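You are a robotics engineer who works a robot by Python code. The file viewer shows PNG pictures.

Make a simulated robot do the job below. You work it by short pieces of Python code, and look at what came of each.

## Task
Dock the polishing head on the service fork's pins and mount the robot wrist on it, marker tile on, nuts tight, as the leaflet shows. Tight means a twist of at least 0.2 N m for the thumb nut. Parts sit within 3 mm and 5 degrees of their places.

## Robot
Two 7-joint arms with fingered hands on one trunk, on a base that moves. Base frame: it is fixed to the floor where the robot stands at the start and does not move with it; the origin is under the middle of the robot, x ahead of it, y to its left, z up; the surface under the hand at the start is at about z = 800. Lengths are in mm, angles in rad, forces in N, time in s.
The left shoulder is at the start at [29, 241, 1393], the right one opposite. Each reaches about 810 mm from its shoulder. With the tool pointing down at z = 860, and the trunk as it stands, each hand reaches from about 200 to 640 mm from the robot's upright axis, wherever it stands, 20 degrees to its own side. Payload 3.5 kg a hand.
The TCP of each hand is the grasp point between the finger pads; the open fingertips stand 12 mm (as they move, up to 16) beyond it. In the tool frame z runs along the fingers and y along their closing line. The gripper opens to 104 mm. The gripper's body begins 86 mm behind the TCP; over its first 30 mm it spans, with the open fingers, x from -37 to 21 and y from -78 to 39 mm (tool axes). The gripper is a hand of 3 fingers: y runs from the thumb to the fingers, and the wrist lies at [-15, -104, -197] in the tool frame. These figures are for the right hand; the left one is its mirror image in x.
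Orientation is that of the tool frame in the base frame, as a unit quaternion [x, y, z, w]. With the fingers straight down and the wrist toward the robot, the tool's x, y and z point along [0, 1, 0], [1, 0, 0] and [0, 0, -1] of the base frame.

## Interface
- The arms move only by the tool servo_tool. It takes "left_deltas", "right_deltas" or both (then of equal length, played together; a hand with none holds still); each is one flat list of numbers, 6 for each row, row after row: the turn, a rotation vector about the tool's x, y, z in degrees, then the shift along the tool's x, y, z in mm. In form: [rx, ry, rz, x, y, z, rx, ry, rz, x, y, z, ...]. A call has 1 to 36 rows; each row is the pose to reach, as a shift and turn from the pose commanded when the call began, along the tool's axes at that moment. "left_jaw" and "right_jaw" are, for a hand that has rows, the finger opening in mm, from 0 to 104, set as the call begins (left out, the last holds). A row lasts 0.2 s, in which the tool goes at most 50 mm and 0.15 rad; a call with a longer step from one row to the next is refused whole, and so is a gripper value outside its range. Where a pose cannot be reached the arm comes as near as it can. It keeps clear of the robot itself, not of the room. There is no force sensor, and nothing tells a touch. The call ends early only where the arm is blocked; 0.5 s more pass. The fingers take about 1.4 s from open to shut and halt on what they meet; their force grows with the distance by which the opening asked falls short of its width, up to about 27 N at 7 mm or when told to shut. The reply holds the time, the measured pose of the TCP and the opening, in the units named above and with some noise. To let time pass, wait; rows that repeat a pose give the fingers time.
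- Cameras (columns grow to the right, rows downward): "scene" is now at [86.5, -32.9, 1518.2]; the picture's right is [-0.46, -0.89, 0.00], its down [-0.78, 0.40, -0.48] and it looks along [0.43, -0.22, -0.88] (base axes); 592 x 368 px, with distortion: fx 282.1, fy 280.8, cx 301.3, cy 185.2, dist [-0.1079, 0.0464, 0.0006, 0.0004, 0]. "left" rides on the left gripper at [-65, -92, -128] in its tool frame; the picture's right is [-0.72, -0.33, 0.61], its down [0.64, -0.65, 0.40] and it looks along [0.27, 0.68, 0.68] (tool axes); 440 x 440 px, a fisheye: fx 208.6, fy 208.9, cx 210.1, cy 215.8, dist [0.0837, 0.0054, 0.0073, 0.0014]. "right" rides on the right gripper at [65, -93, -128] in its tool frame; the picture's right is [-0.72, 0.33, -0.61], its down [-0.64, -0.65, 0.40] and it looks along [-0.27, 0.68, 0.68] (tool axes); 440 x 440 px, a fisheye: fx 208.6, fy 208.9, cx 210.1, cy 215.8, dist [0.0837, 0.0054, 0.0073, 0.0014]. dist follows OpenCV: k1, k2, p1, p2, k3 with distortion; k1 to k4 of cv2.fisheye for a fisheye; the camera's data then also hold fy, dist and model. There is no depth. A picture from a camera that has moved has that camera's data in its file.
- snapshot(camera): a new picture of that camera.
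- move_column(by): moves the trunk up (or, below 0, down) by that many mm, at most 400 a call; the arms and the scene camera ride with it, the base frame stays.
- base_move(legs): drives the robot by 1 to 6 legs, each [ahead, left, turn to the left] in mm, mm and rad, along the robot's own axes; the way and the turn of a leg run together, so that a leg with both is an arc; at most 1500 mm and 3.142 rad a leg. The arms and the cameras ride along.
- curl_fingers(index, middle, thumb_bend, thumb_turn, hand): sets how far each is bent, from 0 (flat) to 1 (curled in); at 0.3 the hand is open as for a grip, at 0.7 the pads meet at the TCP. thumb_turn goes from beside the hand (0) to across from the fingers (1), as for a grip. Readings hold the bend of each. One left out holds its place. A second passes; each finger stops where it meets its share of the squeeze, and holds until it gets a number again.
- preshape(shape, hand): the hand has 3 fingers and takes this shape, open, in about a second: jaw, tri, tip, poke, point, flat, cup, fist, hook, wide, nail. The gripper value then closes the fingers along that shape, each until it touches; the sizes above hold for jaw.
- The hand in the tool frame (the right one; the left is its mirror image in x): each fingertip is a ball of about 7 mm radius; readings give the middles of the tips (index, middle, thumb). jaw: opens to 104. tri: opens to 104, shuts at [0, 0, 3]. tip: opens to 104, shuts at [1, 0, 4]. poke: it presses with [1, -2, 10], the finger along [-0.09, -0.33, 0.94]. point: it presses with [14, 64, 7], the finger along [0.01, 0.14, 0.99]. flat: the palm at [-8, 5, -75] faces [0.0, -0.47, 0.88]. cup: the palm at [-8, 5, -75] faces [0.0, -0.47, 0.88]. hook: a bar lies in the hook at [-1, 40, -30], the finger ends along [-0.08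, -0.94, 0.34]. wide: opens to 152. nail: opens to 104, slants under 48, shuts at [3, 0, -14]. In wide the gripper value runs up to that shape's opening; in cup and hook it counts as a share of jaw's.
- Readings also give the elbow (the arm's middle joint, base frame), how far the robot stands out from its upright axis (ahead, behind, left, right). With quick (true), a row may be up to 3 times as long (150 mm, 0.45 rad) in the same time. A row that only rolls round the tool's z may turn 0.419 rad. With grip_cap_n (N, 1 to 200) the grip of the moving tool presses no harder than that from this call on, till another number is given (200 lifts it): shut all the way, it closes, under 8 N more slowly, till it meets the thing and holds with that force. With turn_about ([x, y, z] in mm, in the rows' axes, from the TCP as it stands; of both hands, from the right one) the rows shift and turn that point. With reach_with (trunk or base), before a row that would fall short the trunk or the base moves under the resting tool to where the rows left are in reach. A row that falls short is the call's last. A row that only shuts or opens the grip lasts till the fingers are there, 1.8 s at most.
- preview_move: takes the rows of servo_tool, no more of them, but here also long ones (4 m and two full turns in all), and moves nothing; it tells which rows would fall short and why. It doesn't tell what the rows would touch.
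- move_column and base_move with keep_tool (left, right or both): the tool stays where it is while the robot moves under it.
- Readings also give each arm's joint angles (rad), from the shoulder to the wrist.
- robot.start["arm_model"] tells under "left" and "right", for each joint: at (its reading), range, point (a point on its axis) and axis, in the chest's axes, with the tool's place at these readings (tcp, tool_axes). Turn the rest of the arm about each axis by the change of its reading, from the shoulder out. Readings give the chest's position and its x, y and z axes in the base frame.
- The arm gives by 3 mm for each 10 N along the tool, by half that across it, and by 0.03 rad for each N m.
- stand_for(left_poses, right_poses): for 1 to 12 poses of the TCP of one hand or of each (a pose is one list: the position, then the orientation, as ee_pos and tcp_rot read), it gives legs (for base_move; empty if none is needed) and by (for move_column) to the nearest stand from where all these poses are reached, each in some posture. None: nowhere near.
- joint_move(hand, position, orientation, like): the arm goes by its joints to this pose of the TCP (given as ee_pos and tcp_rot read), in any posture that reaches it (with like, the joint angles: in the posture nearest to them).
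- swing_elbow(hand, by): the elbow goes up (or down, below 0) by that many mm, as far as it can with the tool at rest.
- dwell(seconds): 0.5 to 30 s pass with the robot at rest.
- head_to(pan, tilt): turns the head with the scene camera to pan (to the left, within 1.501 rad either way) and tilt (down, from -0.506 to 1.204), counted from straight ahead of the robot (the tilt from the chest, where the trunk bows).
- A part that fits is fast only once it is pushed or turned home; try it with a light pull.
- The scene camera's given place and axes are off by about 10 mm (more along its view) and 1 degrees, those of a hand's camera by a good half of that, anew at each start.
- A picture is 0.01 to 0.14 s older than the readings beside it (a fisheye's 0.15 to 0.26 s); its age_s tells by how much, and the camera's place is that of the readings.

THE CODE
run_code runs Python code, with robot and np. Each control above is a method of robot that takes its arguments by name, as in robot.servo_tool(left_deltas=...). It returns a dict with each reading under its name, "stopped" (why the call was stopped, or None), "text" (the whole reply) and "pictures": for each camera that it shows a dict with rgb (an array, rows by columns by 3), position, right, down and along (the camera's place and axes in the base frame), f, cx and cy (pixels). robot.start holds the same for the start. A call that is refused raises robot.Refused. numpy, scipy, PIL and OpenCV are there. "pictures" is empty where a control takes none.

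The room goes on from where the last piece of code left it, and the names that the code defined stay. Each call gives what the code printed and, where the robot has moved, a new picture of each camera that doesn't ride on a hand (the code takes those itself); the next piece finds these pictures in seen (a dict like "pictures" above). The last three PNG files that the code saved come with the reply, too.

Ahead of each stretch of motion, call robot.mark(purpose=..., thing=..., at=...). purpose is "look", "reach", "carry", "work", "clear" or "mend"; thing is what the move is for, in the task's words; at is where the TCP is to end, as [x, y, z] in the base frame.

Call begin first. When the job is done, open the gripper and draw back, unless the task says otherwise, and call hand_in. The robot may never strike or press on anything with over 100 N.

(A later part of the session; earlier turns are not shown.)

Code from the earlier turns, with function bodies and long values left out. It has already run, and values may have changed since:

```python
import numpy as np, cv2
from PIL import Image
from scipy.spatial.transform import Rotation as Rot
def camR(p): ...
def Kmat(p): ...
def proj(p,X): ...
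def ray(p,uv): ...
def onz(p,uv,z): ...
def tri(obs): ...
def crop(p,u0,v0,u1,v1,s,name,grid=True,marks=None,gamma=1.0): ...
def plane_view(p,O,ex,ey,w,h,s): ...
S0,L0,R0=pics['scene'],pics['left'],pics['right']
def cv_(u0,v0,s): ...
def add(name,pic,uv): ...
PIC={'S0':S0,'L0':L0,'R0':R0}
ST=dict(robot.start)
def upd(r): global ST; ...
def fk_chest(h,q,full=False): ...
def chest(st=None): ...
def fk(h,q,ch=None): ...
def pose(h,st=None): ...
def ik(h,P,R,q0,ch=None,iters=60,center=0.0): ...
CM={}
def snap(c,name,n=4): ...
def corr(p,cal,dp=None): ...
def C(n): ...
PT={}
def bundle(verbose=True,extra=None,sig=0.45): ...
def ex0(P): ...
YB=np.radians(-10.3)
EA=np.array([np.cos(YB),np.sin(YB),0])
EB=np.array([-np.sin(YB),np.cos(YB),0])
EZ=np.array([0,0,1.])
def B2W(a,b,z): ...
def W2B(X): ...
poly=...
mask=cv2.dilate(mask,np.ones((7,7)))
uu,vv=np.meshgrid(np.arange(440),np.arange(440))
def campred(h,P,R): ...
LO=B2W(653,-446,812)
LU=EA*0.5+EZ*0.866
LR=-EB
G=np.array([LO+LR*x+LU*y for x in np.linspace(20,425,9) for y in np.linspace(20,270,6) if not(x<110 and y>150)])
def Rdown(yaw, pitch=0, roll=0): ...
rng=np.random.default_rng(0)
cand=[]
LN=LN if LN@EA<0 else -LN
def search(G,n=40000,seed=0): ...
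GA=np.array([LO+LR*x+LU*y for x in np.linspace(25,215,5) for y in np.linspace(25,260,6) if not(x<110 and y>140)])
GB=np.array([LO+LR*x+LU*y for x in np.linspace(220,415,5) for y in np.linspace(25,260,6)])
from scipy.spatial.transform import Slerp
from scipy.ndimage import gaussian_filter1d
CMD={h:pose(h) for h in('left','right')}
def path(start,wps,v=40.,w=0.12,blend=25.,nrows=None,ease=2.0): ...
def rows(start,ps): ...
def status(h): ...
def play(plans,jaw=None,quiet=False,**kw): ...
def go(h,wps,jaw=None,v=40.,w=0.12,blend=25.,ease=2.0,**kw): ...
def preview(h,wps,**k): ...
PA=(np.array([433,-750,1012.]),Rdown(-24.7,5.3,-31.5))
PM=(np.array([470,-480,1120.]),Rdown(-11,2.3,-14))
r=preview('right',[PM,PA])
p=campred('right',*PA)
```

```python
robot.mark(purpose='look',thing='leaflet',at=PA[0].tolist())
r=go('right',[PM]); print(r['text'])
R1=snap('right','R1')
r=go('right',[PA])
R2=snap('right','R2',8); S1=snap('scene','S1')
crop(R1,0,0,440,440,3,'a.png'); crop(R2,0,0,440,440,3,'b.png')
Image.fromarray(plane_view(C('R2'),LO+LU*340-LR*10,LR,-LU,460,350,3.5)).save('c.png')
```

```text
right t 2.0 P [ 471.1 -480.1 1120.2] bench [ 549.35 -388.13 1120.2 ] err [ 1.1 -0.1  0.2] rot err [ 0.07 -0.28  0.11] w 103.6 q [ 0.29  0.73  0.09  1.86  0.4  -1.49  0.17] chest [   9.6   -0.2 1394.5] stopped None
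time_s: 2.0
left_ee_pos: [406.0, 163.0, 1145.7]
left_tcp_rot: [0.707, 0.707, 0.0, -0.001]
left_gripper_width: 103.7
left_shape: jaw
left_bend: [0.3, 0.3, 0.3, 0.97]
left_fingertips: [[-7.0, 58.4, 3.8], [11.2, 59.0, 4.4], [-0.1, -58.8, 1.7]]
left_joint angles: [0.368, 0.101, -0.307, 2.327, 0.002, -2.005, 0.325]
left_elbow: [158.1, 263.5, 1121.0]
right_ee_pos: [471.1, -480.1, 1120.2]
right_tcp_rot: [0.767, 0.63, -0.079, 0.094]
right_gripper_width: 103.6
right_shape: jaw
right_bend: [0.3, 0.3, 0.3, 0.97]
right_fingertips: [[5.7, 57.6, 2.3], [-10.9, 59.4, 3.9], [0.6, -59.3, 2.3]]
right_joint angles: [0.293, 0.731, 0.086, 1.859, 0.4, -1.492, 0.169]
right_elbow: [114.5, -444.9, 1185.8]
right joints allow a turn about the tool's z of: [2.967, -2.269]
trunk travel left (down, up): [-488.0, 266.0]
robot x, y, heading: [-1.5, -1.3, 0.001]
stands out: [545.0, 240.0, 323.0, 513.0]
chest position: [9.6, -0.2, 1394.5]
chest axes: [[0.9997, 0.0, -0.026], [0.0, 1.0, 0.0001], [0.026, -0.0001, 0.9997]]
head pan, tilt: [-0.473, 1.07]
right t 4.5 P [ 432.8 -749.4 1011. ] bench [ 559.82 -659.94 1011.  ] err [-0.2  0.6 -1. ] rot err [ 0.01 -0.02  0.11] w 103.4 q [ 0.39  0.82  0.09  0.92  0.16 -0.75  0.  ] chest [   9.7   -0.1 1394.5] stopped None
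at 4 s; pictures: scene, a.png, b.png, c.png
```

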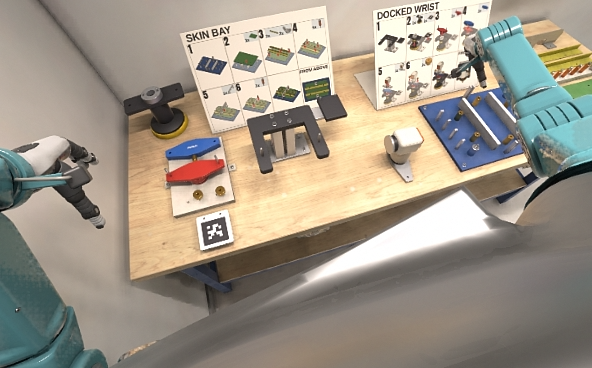

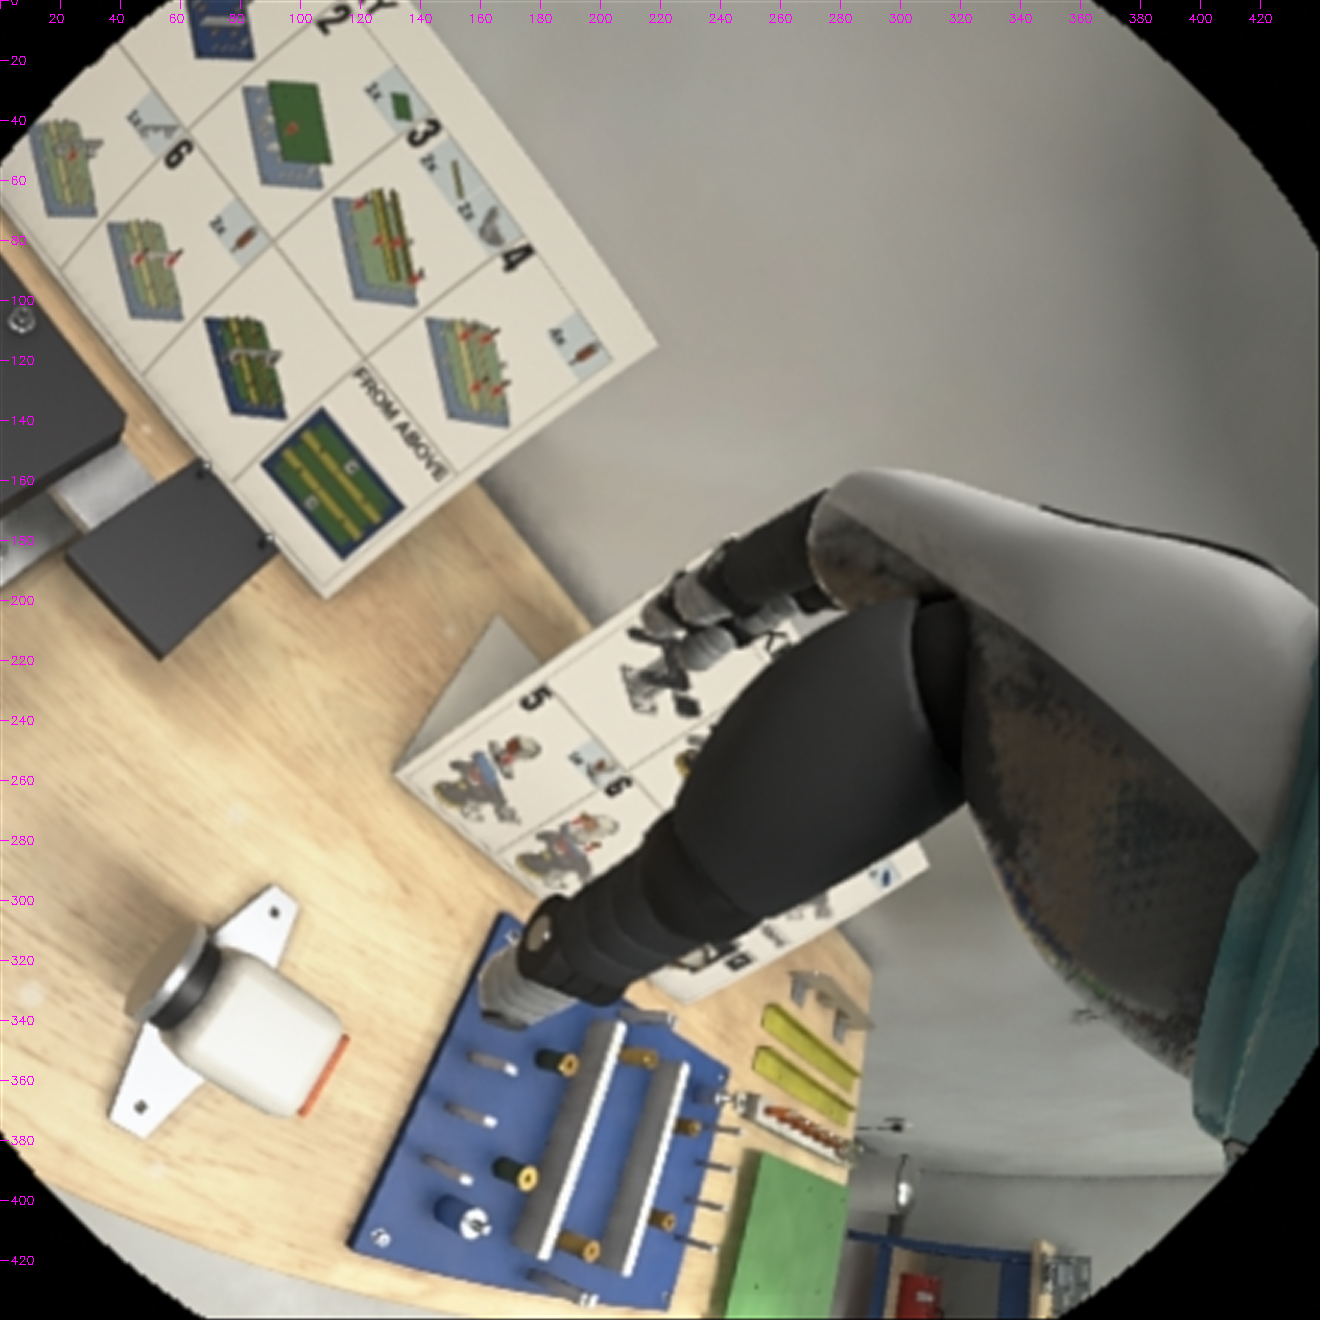

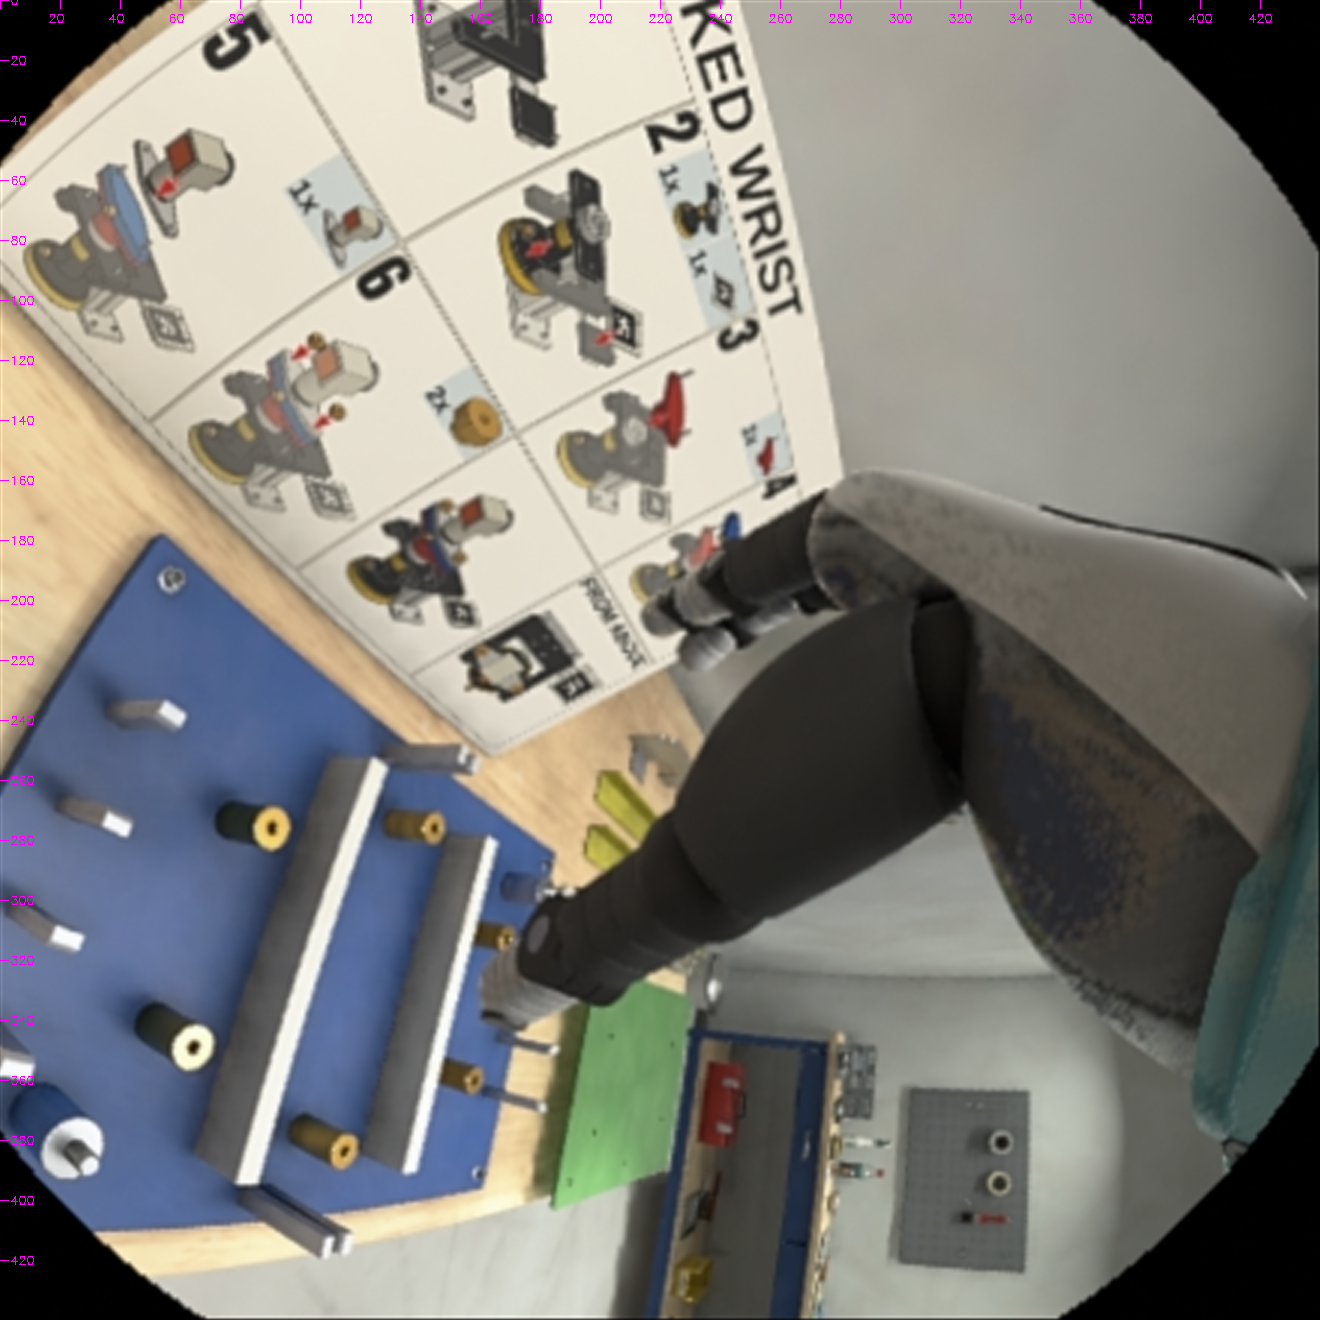

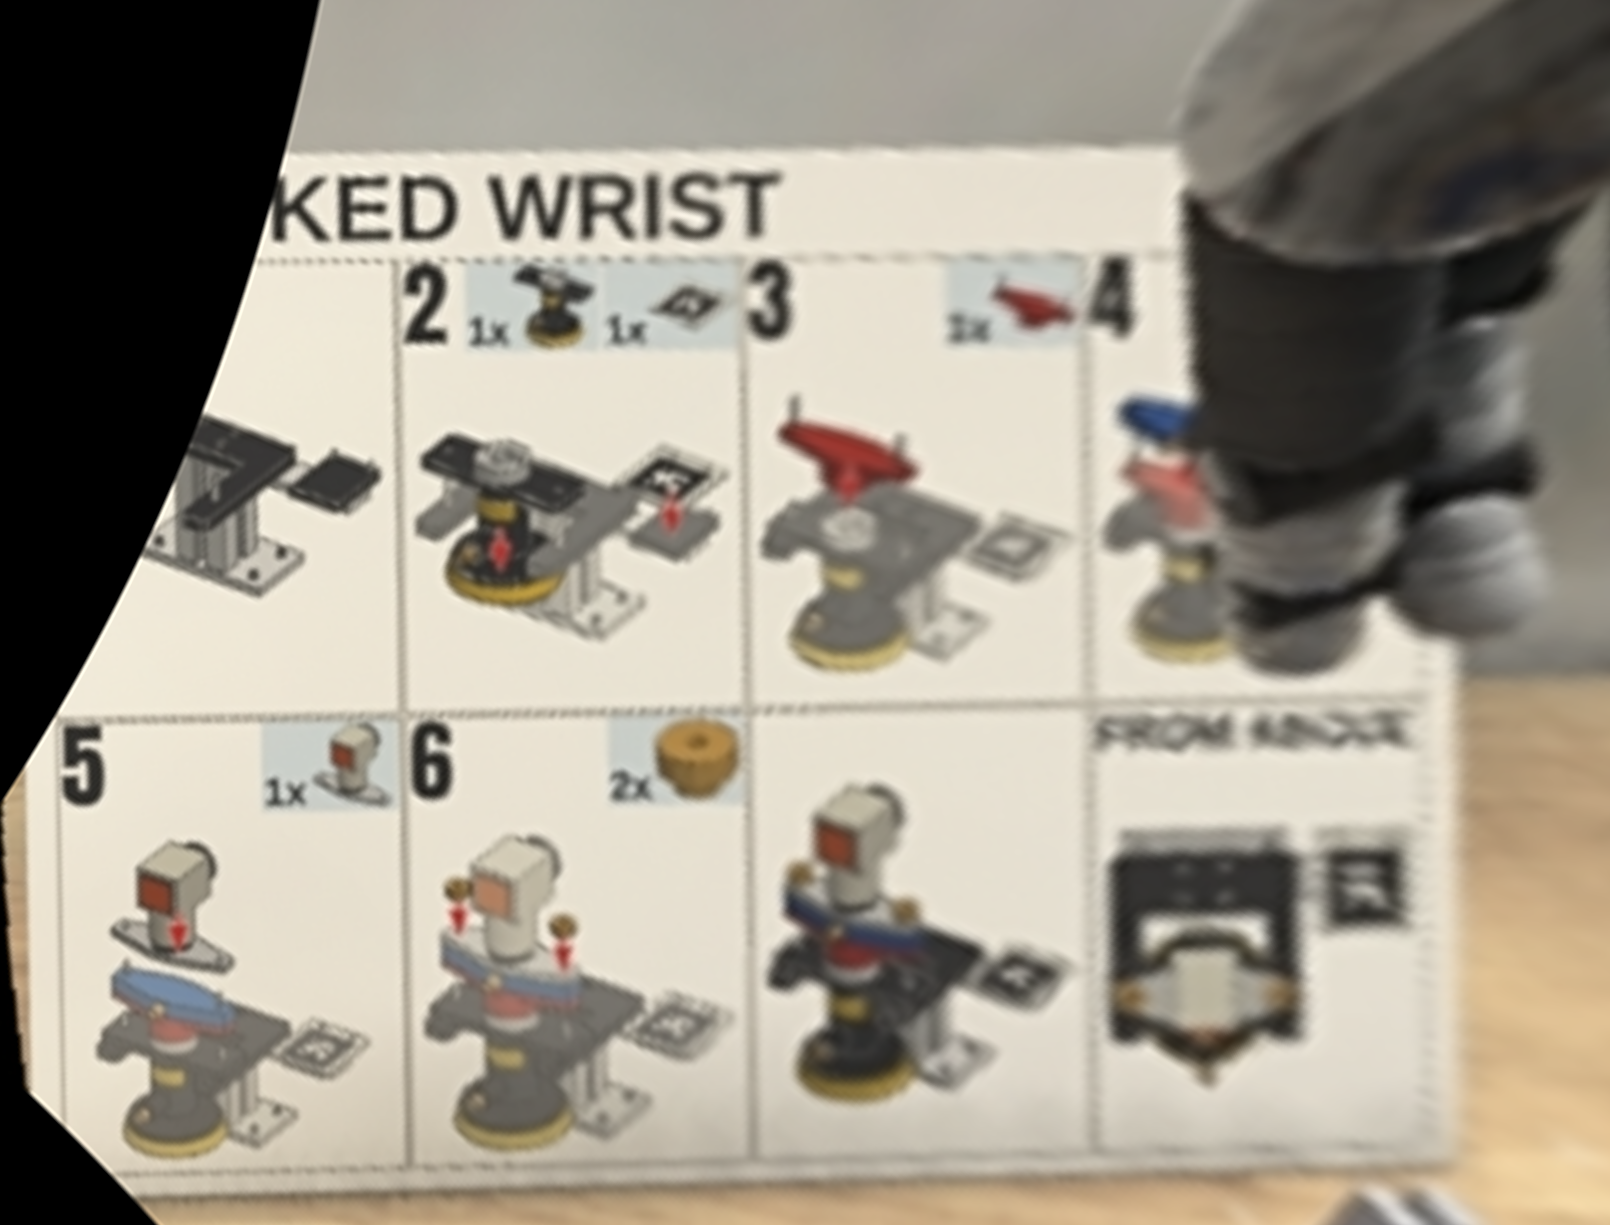

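```python
c2=C('R2')
def cell(x0,y0,x1,y1,s,name,g=0.8,p=None):
    im=plane_view(p or c2,LO+LU*(340-y0/3.5)+LR*(x0/3.5-10),LR,-LU,(x1-x0)/3.5,(y1-y0)/3.5,s)
    im=(255*(im/255.)**g).astype(np.uint8)
    if name: Image.fromarray(im).save(name)
    return im
cell(400,250,1090,710,8,'a.png')
cell(60,710,750,1170,8,'b.png')
cell(750,710,1440,1170,8,'c.png')
```

```text
at 4 s; pictures: a.png, b.png, c.png
```

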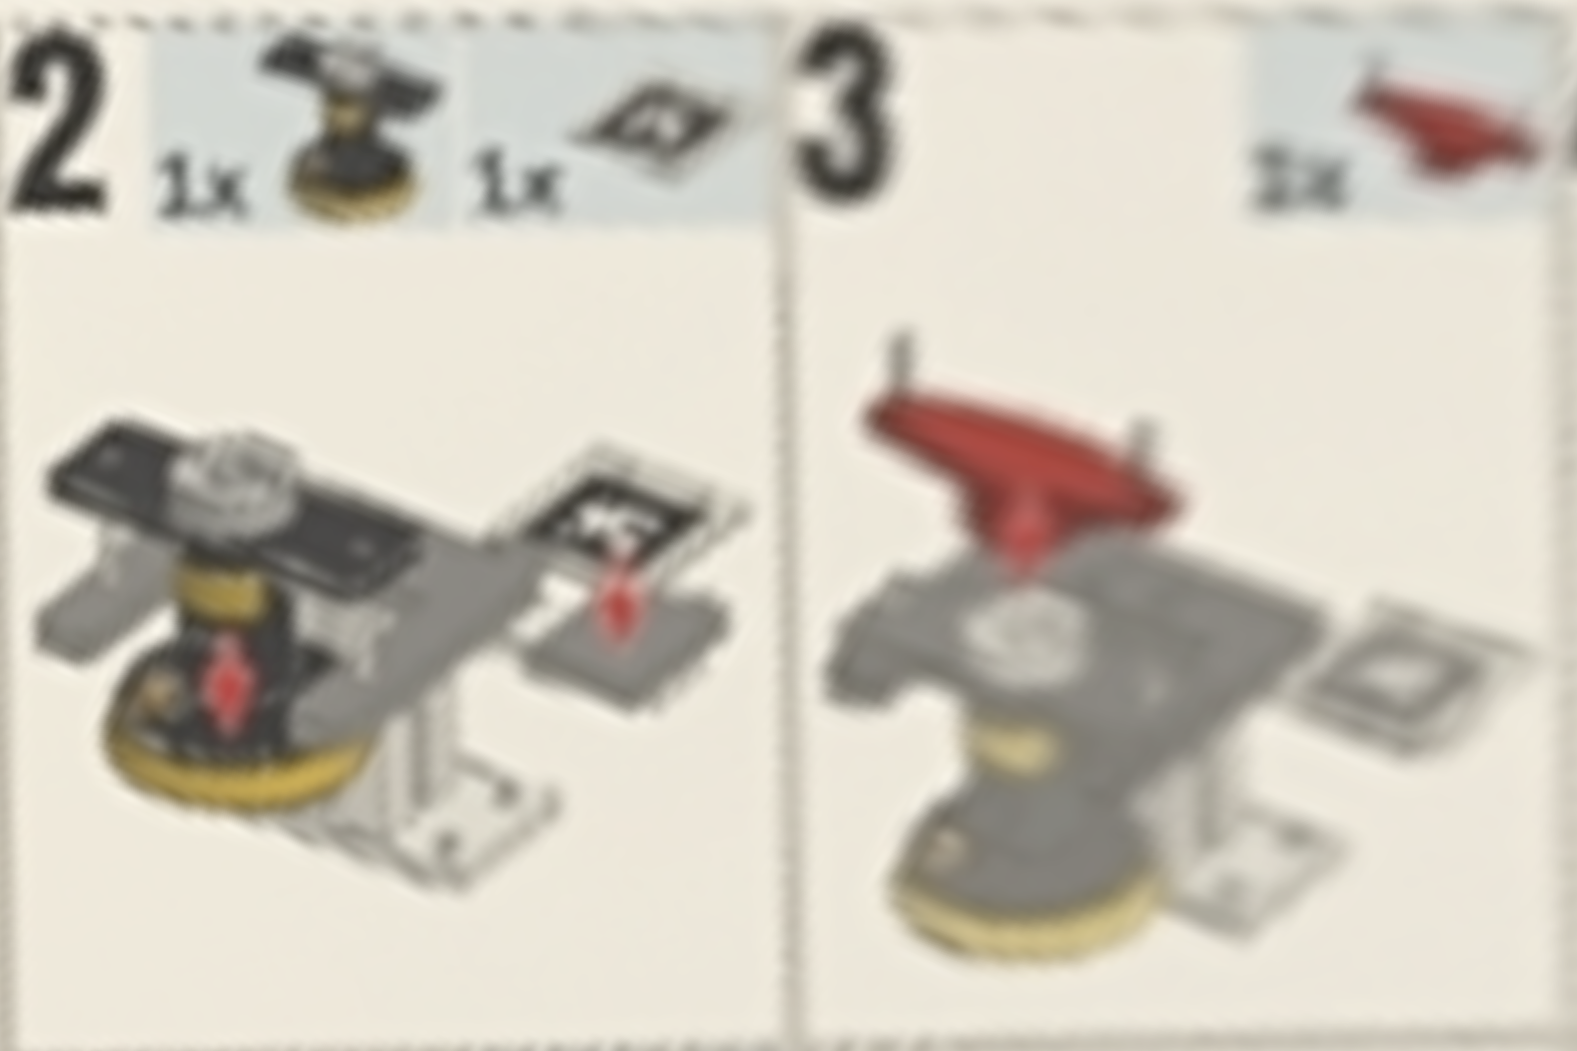

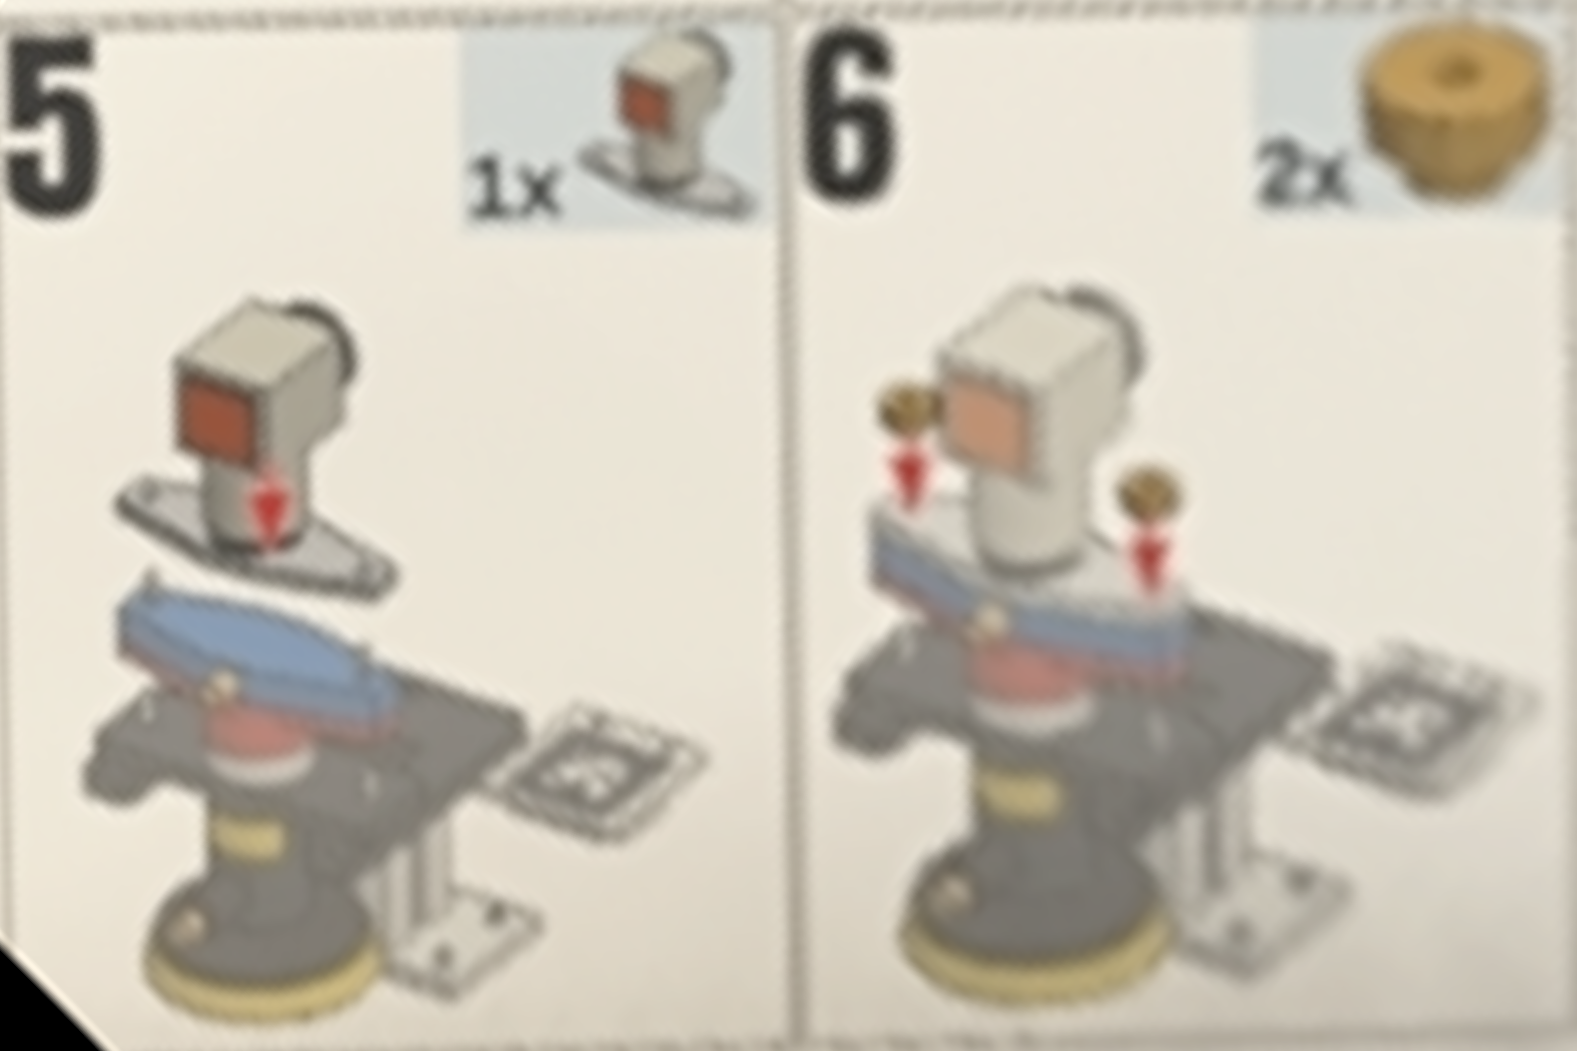

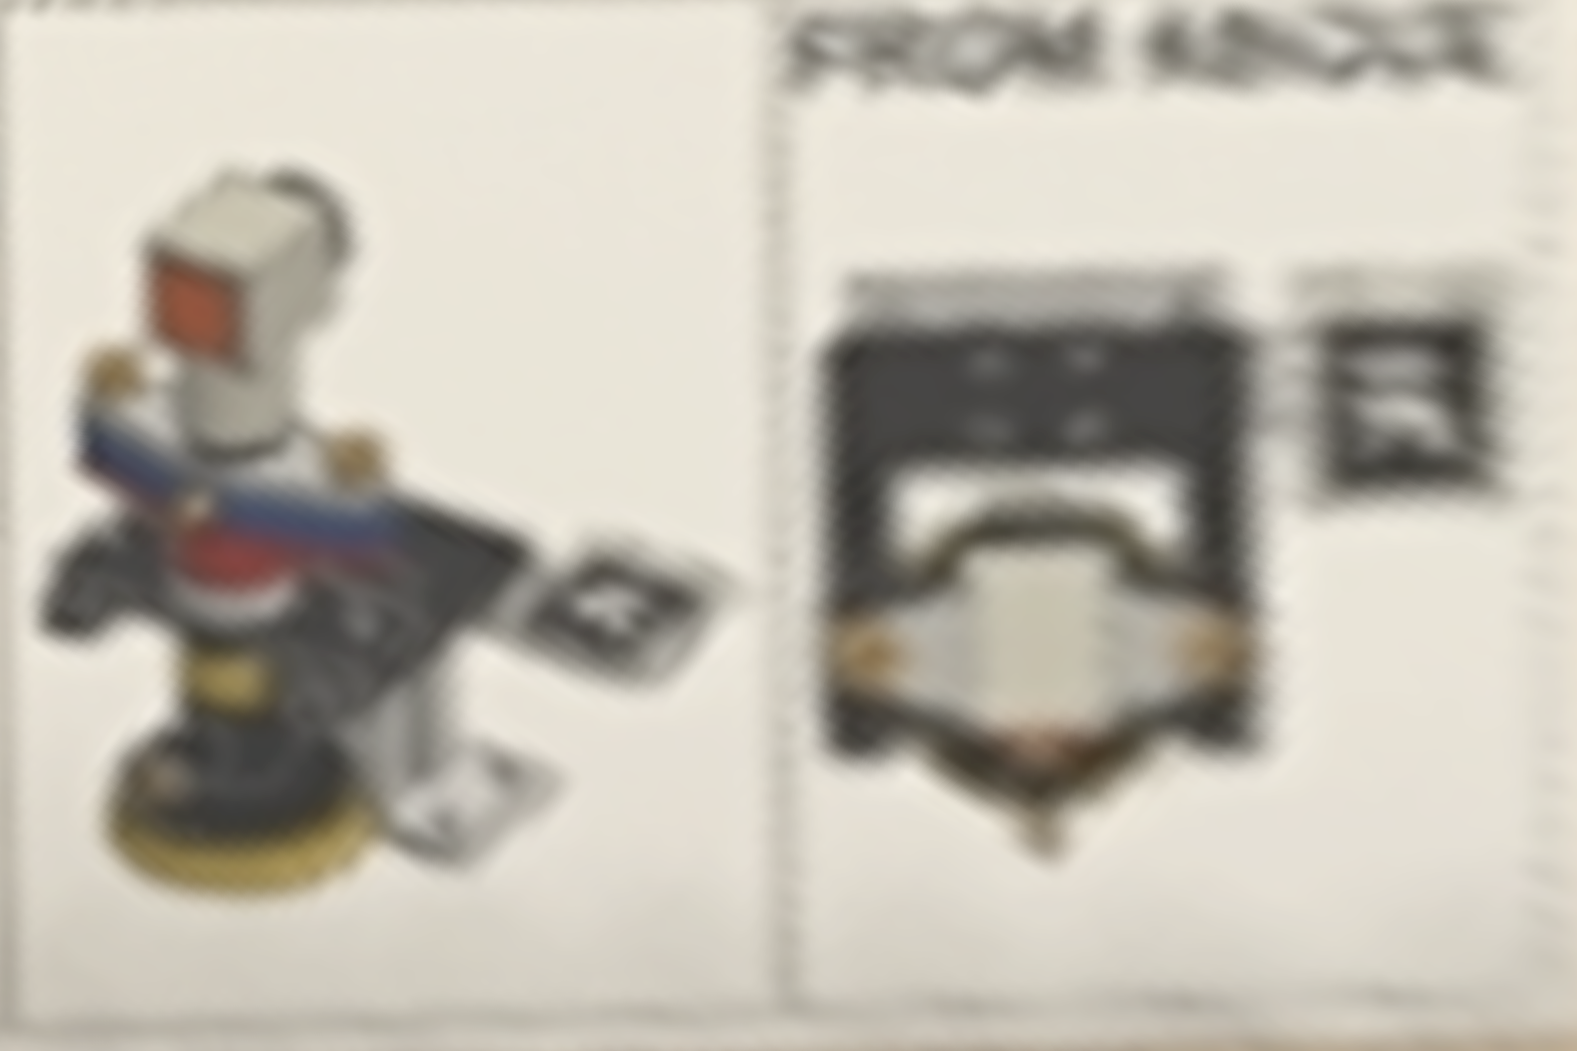

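```python
L1=snap('left','L1',16); S1=snap('scene','S1',16)
a=crop(S1,118,75,198,145,10,None,gamma=0.55); b=crop(L1,198,112,278,187,10,None,gamma=0.55); c=crop(R0,60,62,140,142,10,None,gamma=0.55)
Image.fromarray(np.hstack([a,b[:700]])).save('a.png'); Image.fromarray(c).save('b.png')
a=crop(S1,158,130,238,255,10,None,gamma=0.9); b=crop(L1,250,145,385,300,8,None,gamma=0.9)
Image.fromarray(np.hstack([a[:1240],b[:1240]])).save('c.png')
```

```text
at 4 s; pictures: a.png, b.png, c.png
```

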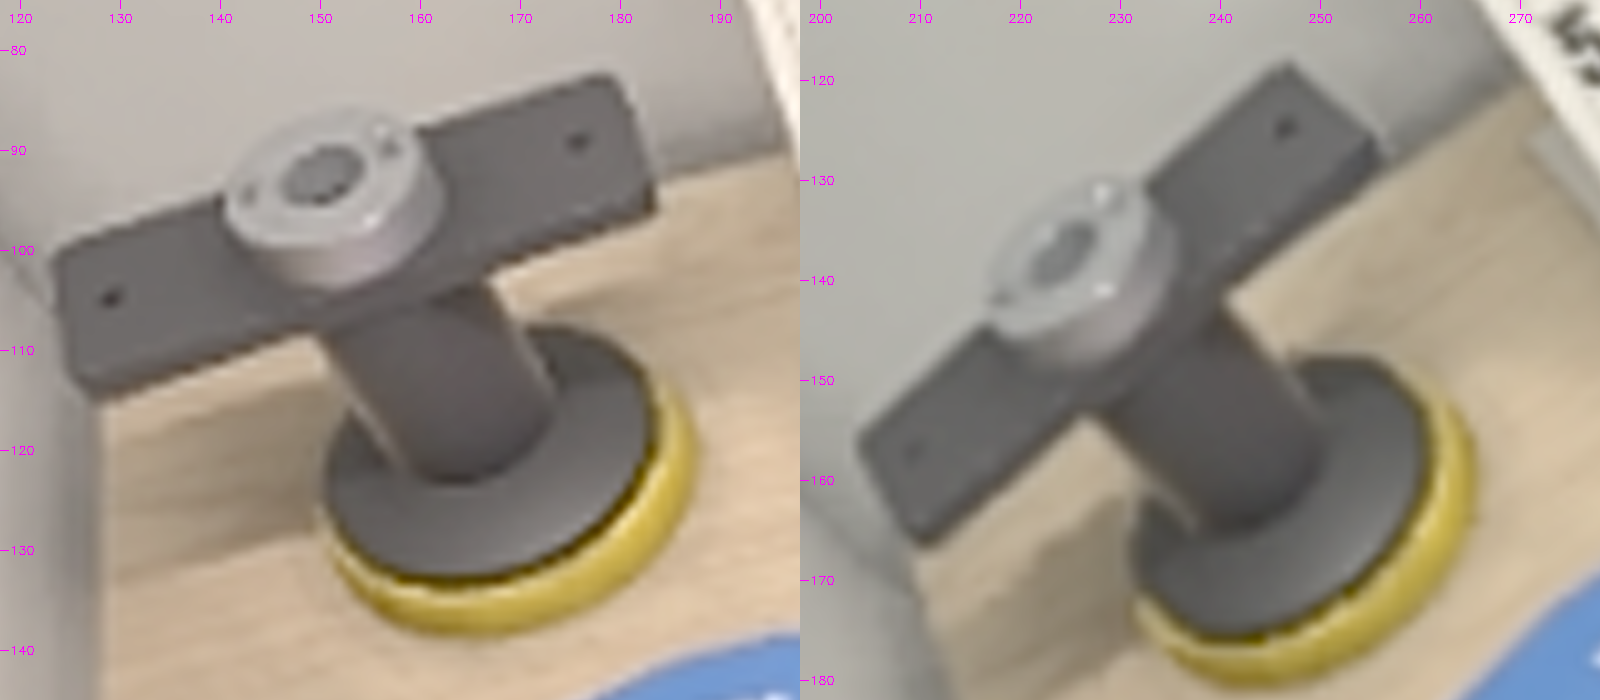

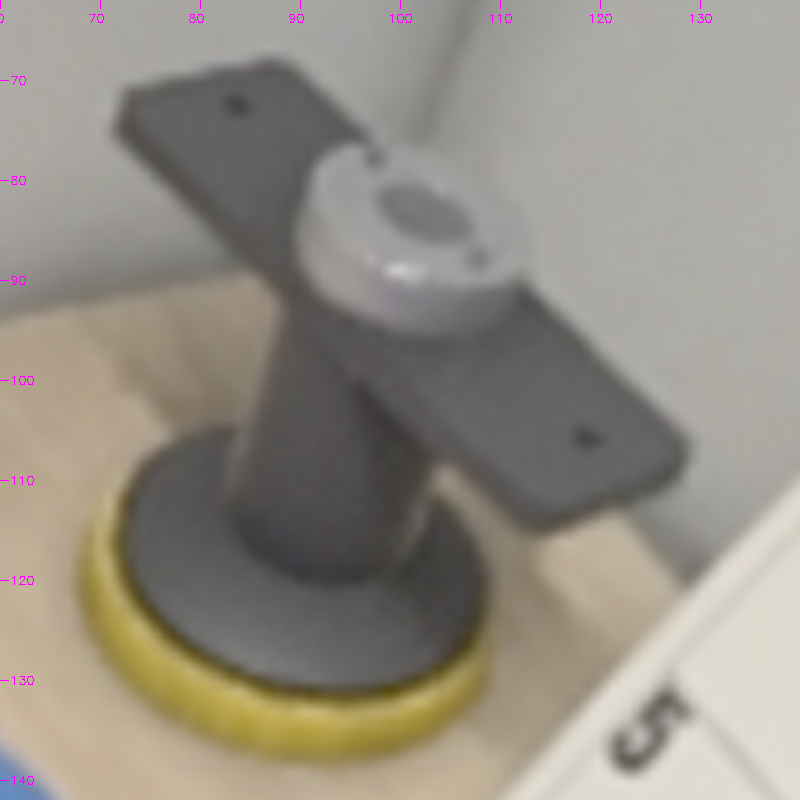

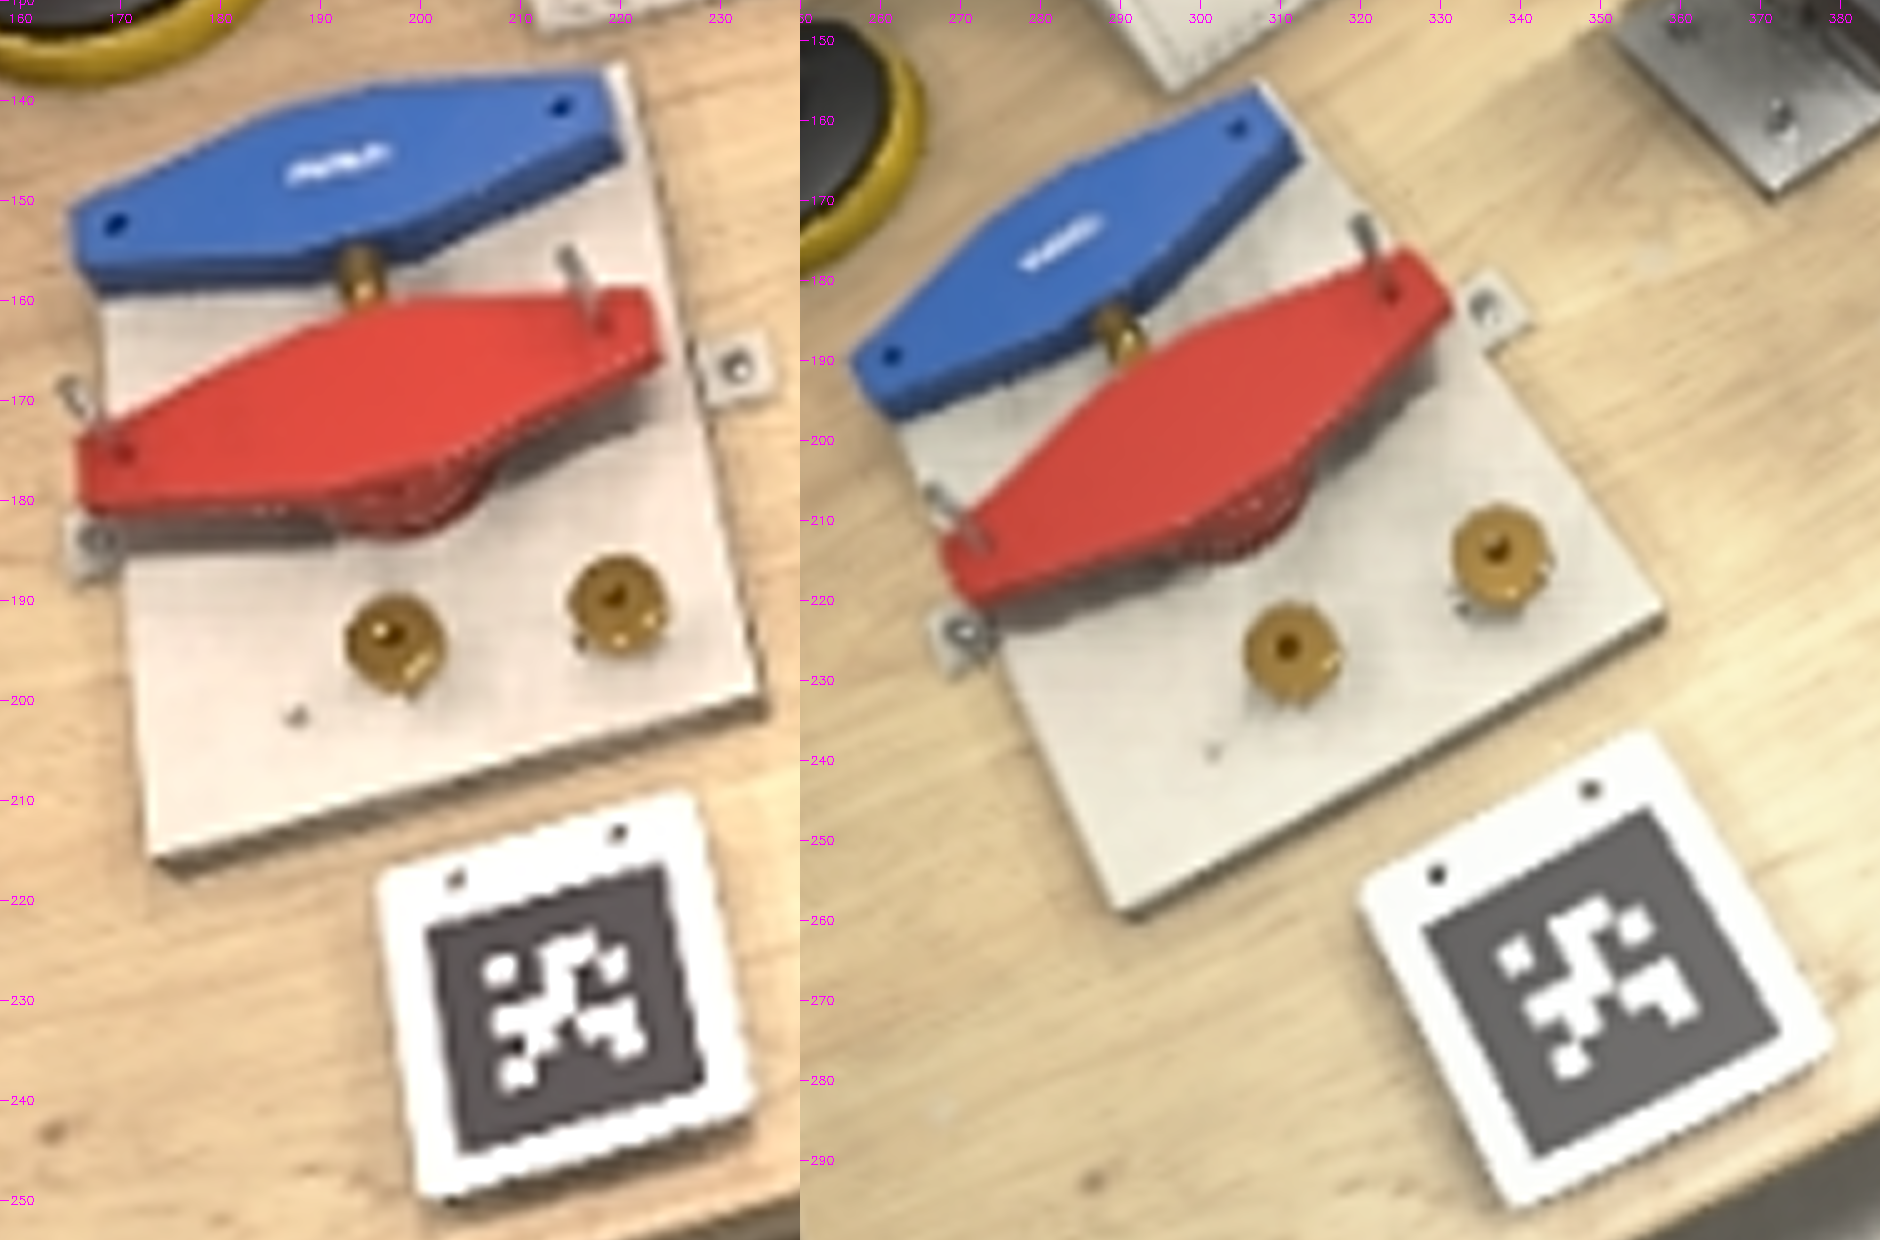

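```python
cS=C('S0'); cL=C('L0'); cR=C('R0')
print('bench edge',[W2B(onz(cS,uv,806)) for uv in [(130.5,280),(250,246),(448,187),(128,117),(190,92),(350,58)]])
print('floor',[W2B(onz(cS,uv,0)) for uv in [(228,291),(207,285),(213,312)]])
print('floorL',[W2B(onz(cL,np.array(uv)/3,0)) for uv in [(950,970),(1000,1130),(1065,1310)]])
for z in (150,200,250,300,350,400):
    X=np.array([onz(cL,np.array(uv)/3,z) for uv in [(1300,918),(1200,940),(1130,1010),(1098,1100),(1120,1200),(1150,1238)]])
    print(z,np.hypot(X[:,0],X[:,1]))
print('corner line',tri([(cS,(85,62)),(cL,(130,117))]))
print('skin leaflet TL',W2B(tri([(cS,(180,33)),(cL,(233,68)),(cR,(174.3,77.5))])[0]),'BL',W2B(tri([(cS,(212.5,133)),(cL,(296.5,156.5)),(cR,(91,166))])[0]))
def P7(P,R): return [float(x) for x in P]+[float(x) for x in Rot.from_matrix(R).as_quat()]
Ph=PT['polC']-[0,0,10]
for h in('left','right'):
  for yaw in(-130,-100,-70,-40,-10,20,50,80,110):
    r=robot.stand_for(**{h+'_poses':[P7(Ph,Rdown(yaw))]})
    print(h,yaw,r['text'].replace('\n',' | '))
```

```text
bench edge [array([324.91, 369.75, 806.  ]), array([324.46,  57.24, 806.  ]), array([ 321.62, -526.6 ,  806.  ]), array([894.46, 371.82, 806.  ]), array([942.63, 147.49, 806.  ]), array([ 936.72, -469.33,  806.  ])]
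floor [array([388.97, 303.08,   0.  ]), array([450.13, 404.44,   0.  ]), array([309.01, 396.87,   0.  ])]
floorL [array([349.83, 393.39,   0.  ]), array([ 54.62, 409.84,   0.  ]), array([-266.41,  403.89,    0.  ])]
150 [236.71 228.71 225.6  240.8  258.42 263.54]
200 [232.94 231.57 229.99 240.9  250.51 251.71]
250 [229.93 234.61 234.4  241.41 243.45 240.8 ]
300 [227.71 237.85 238.83 242.34 237.34 230.95]
350 [226.31 241.26 243.28 243.67 232.24 222.3 ]
400 [225.74 244.84 247.75 245.41 228.22 214.99]
corner line (array([ 621.92,  138.73, 1216.41]), [[-14.2, 3.4], [12.0, -10.5]])
skin leaflet TL [ 858.83   92.2  1074.85] BL [715.51  93.13 817.45]
left -130 legs: None | by: None
left -100 legs: [[75.0, 75.0, 0.0], [0.0, 0.0, -1.047]] | by: -300.0
left -70 legs: [[75.0, 75.0, 0.0], [0.0, 0.0, -1.047]] | by: -300.0
left -40 legs: [[75.0, 0.0, 0.0], [0.0, 0.0, -0.524]] | by: -400.0
left -10 legs: [[75.0, 0.0, 0.0], [0.0, 0.0, -0.524]] | by: -300.0
left 20 legs: [[75.0, 0.0, 0.0], [0.0, 0.0, -0.524]] | by: -300.0
left 50 legs: [[75.0, -75.0, 0.0], [0.0, 0.0, -0.524]] | by: -300.0
left 80 legs: [[75.0, 0.0, 0.0], [0.0, 0.0, -1.047]] | by: -300.0
left 110 legs: [[75.0, 0.0, 0.0], [0.0, 0.0, -1.047]] | by: -300.0
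right -130 legs: None | by: None
right -100 legs: [[75.0, 75.0, 0.0], [0.0, 0.0, 1.047]] | by: -400.0
right -70 legs: [[75.0, 75.0, 0.0], [0.0, 0.0, 1.047]] | by: -300.0
right -40 legs: [[75.0, 0.0, 0.0], [0.0, 0.0, 1.047]] | by: -200.0
right -10 legs: [[75.0, 75.0, 0.0], [0.0, 0.0, 0.524]] | by: -300.0
right 20 legs: [[75.0, 75.0, 0.0], [0.0, 0.0, 0.524]] | by: -300.0
right 50 legs: [[75.0, 0.0, 0.0], [0.0, 0.0, 1.047]] | by: -200.0
right 80 legs: [[75.0, 0.0, 0.0], [0.0, 0.0, 1.047]] | by: -300.0
right 110 legs: [[75.0, 0.0, 0.0], [0.0, 0.0, 1.047]] | by: -300.0
at 4 s; pictures: scene
```

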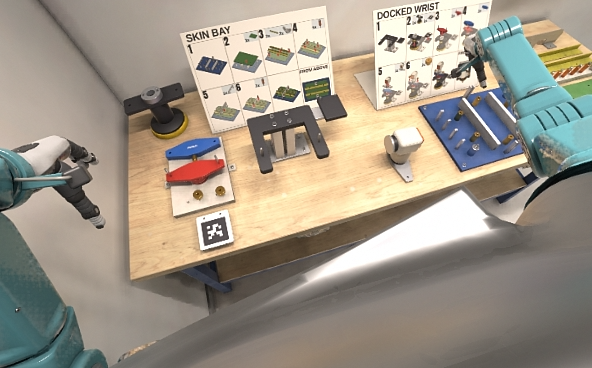

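```python
for x in (640,670,700,740,780):
    ps=[(np.array([x,200,950.]),Rdown(0))]
    r=robot.preview_move(left_deltas=rows(CMD['left'],ps)); print(x,r['text'].split('\n')[:-1])
    for dz in (0,-100,-200,-300):
        c,Cc=chest(); q,e,ea=ik('left',ps[0][0],ps[0][1],ST['left_joint angles'],ch=(c+[0,0,dz],Cc)); print('   ',dz,round(e,1),q)
```

```text
640 ['every row is in reach']
    0 0.0 [ 0.81  0.04 -0.25  0.72  0.1  -0.84  0.18]
    -100 0.0 [ 0.81  0.07 -0.22  1.08  0.11 -1.2   0.17]
    -200 0.0 [ 0.93  0.07 -0.2   1.22  0.12 -1.46  0.16]
    -300 0.0 [ 1.13  0.05 -0.17  1.21  0.13 -1.66  0.14]
670 ['left hand would fall short: row 1 (row 1: the arm is stretched; short by 8.0 mm and 0.0 rad; the last pose is in reach with the trunk moved by -100.0 mm; with reach_with the robot looks for a place from which the rows are in reach)']
    0 9.6 [ 1.15 -0.04 -0.47  0.03  0.34 -0.51  0.13]
    -100 0.0 [ 0.95  0.04 -0.22  0.81  0.11 -1.07  0.15]
    -200 0.0 [ 1.05  0.05 -0.2   0.98  0.12 -1.35  0.14]
    -300 0.0 [ 1.23  0.04 -0.18  0.98  0.13 -1.53  0.13]
700 ['left hand would fall short: row 1 (row 1: the arm is stretched; short by 36.0 mm and 0.0 rad; the last pose is in reach with the trunk moved by -200.0 mm; with reach_with the robot looks for a place from which the rows are in reach)']
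    0 37.1 [ 1.16 -0.05 -0.44  0.03  0.28 -0.53  0.15]
    -100 2.5 [ 1.22 -0.01 -0.25  0.26  0.16 -0.8   0.11]
    -200 0.0 [ 1.21  0.02 -0.2   0.65  0.12 -1.18  0.11]
    -300 0.0 [ 1.39  0.01 -0.18  0.64  0.13 -1.35  0.1 ]
740 ['left hand would fall short: row 1 (row 1: the arm is stretched; short by 73.0 mm and 0.0 rad; the last pose is in reach with the trunk moved by -300.0 mm; with reach_with the robot looks for a place from which the rows are in reach)']
    0 73.5 [ 1.18 -0.06 -0.42  0.03  0.22 -0.55  0.17]
    -100 42.8 [ 1.34 -0.05 -0.3   0.03  0.2  -0.7   0.1 ]
    -200 27.0 [ 1.5  -0.04 -0.23  0.03  0.17 -0.86  0.07]
    -300 27.5 [ 1.67 -0.04 -0.2   0.03  0.15 -1.03  0.06]
780 ['left hand would fall short: row 1 (row 1: the arm is stretched; short by 111.0 mm and 0.0 rad; the last pose is in reach with the trunk moved by -300.0 mm; with reach_with the robot looks for a place from which the rows are in reach)']
    0 109.7 [ 1.2  -0.06 -0.41  0.03  0.18 -0.56  0.17]
    -100 81.1 [ 1.35 -0.05 -0.31  0.03  0.17 -0.71  0.11]
    -200 66.4 [ 1.5  -0.05 -0.24  0.03  0.15 -0.87  0.08]
    -300 66.8 [ 1.66 -0.04 -0.21  0.03  0.14 -1.02  0.06]
at 4 s; pictures: scene
```

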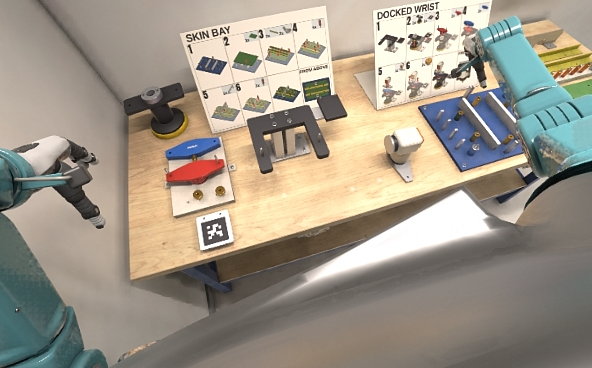

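```python
import re
def need(x,z,y=240):
    r=robot.preview_move(left_deltas=rows(CMD['left'],[(np.array([x,y,z*1.]),Rdown(0))]))
    t=r['text'].split('\n')[0]; m=re.search(r'trunk moved by (-?[\d.]+)',t)
    return 'ok' if 'every' in t else (m.group(1) if m else 'no')
for z in (1100,950,800):
    print(z,[(x,need(x,z)) for x in range(660,961,20)])
```

```text
1100 [(660, 'ok'), (680, 'ok'), (700, 'ok'), (720, '-50.0'), (740, '-150.0'), (760, 'no'), (780, '-150.0'), (800, '-300.0'), (820, 'no'), (840, 'no'), (860, 'no'), (880, '-150.0'), (900, '-300.0'), (920, 'no'), (940, 'no'), (960, 'no')]
950 [(660, 'ok'), (680, '-150.0'), (700, '-200.0'), (720, '-250.0'), (740, '-300.0'), (760, '-250.0'), (780, '-300.0'), (800, '-350.0'), (820, '-300.0'), (840, '-300.0'), (860, '-150.0'), (880, '-150.0'), (900, '-300.0'), (920, '-300.0'), (940, '-300.0'), (960, '-150.0')]
800 [(660, '-200.0'), (680, '-250.0'), (700, '-250.0'), (720, '-300.0'), (740, '-300.0'), (760, '-350.0'), (780, '-400.0'), (800, '-450.0'), (820, '-400.0'), (840, '-450.0'), (860, '-300.0'), (880, '-300.0'), (900, '-300.0'), (920, '-300.0'), (940, '-300.0'), (960, '-300.0')]
at 4 s; pictures: scene
```

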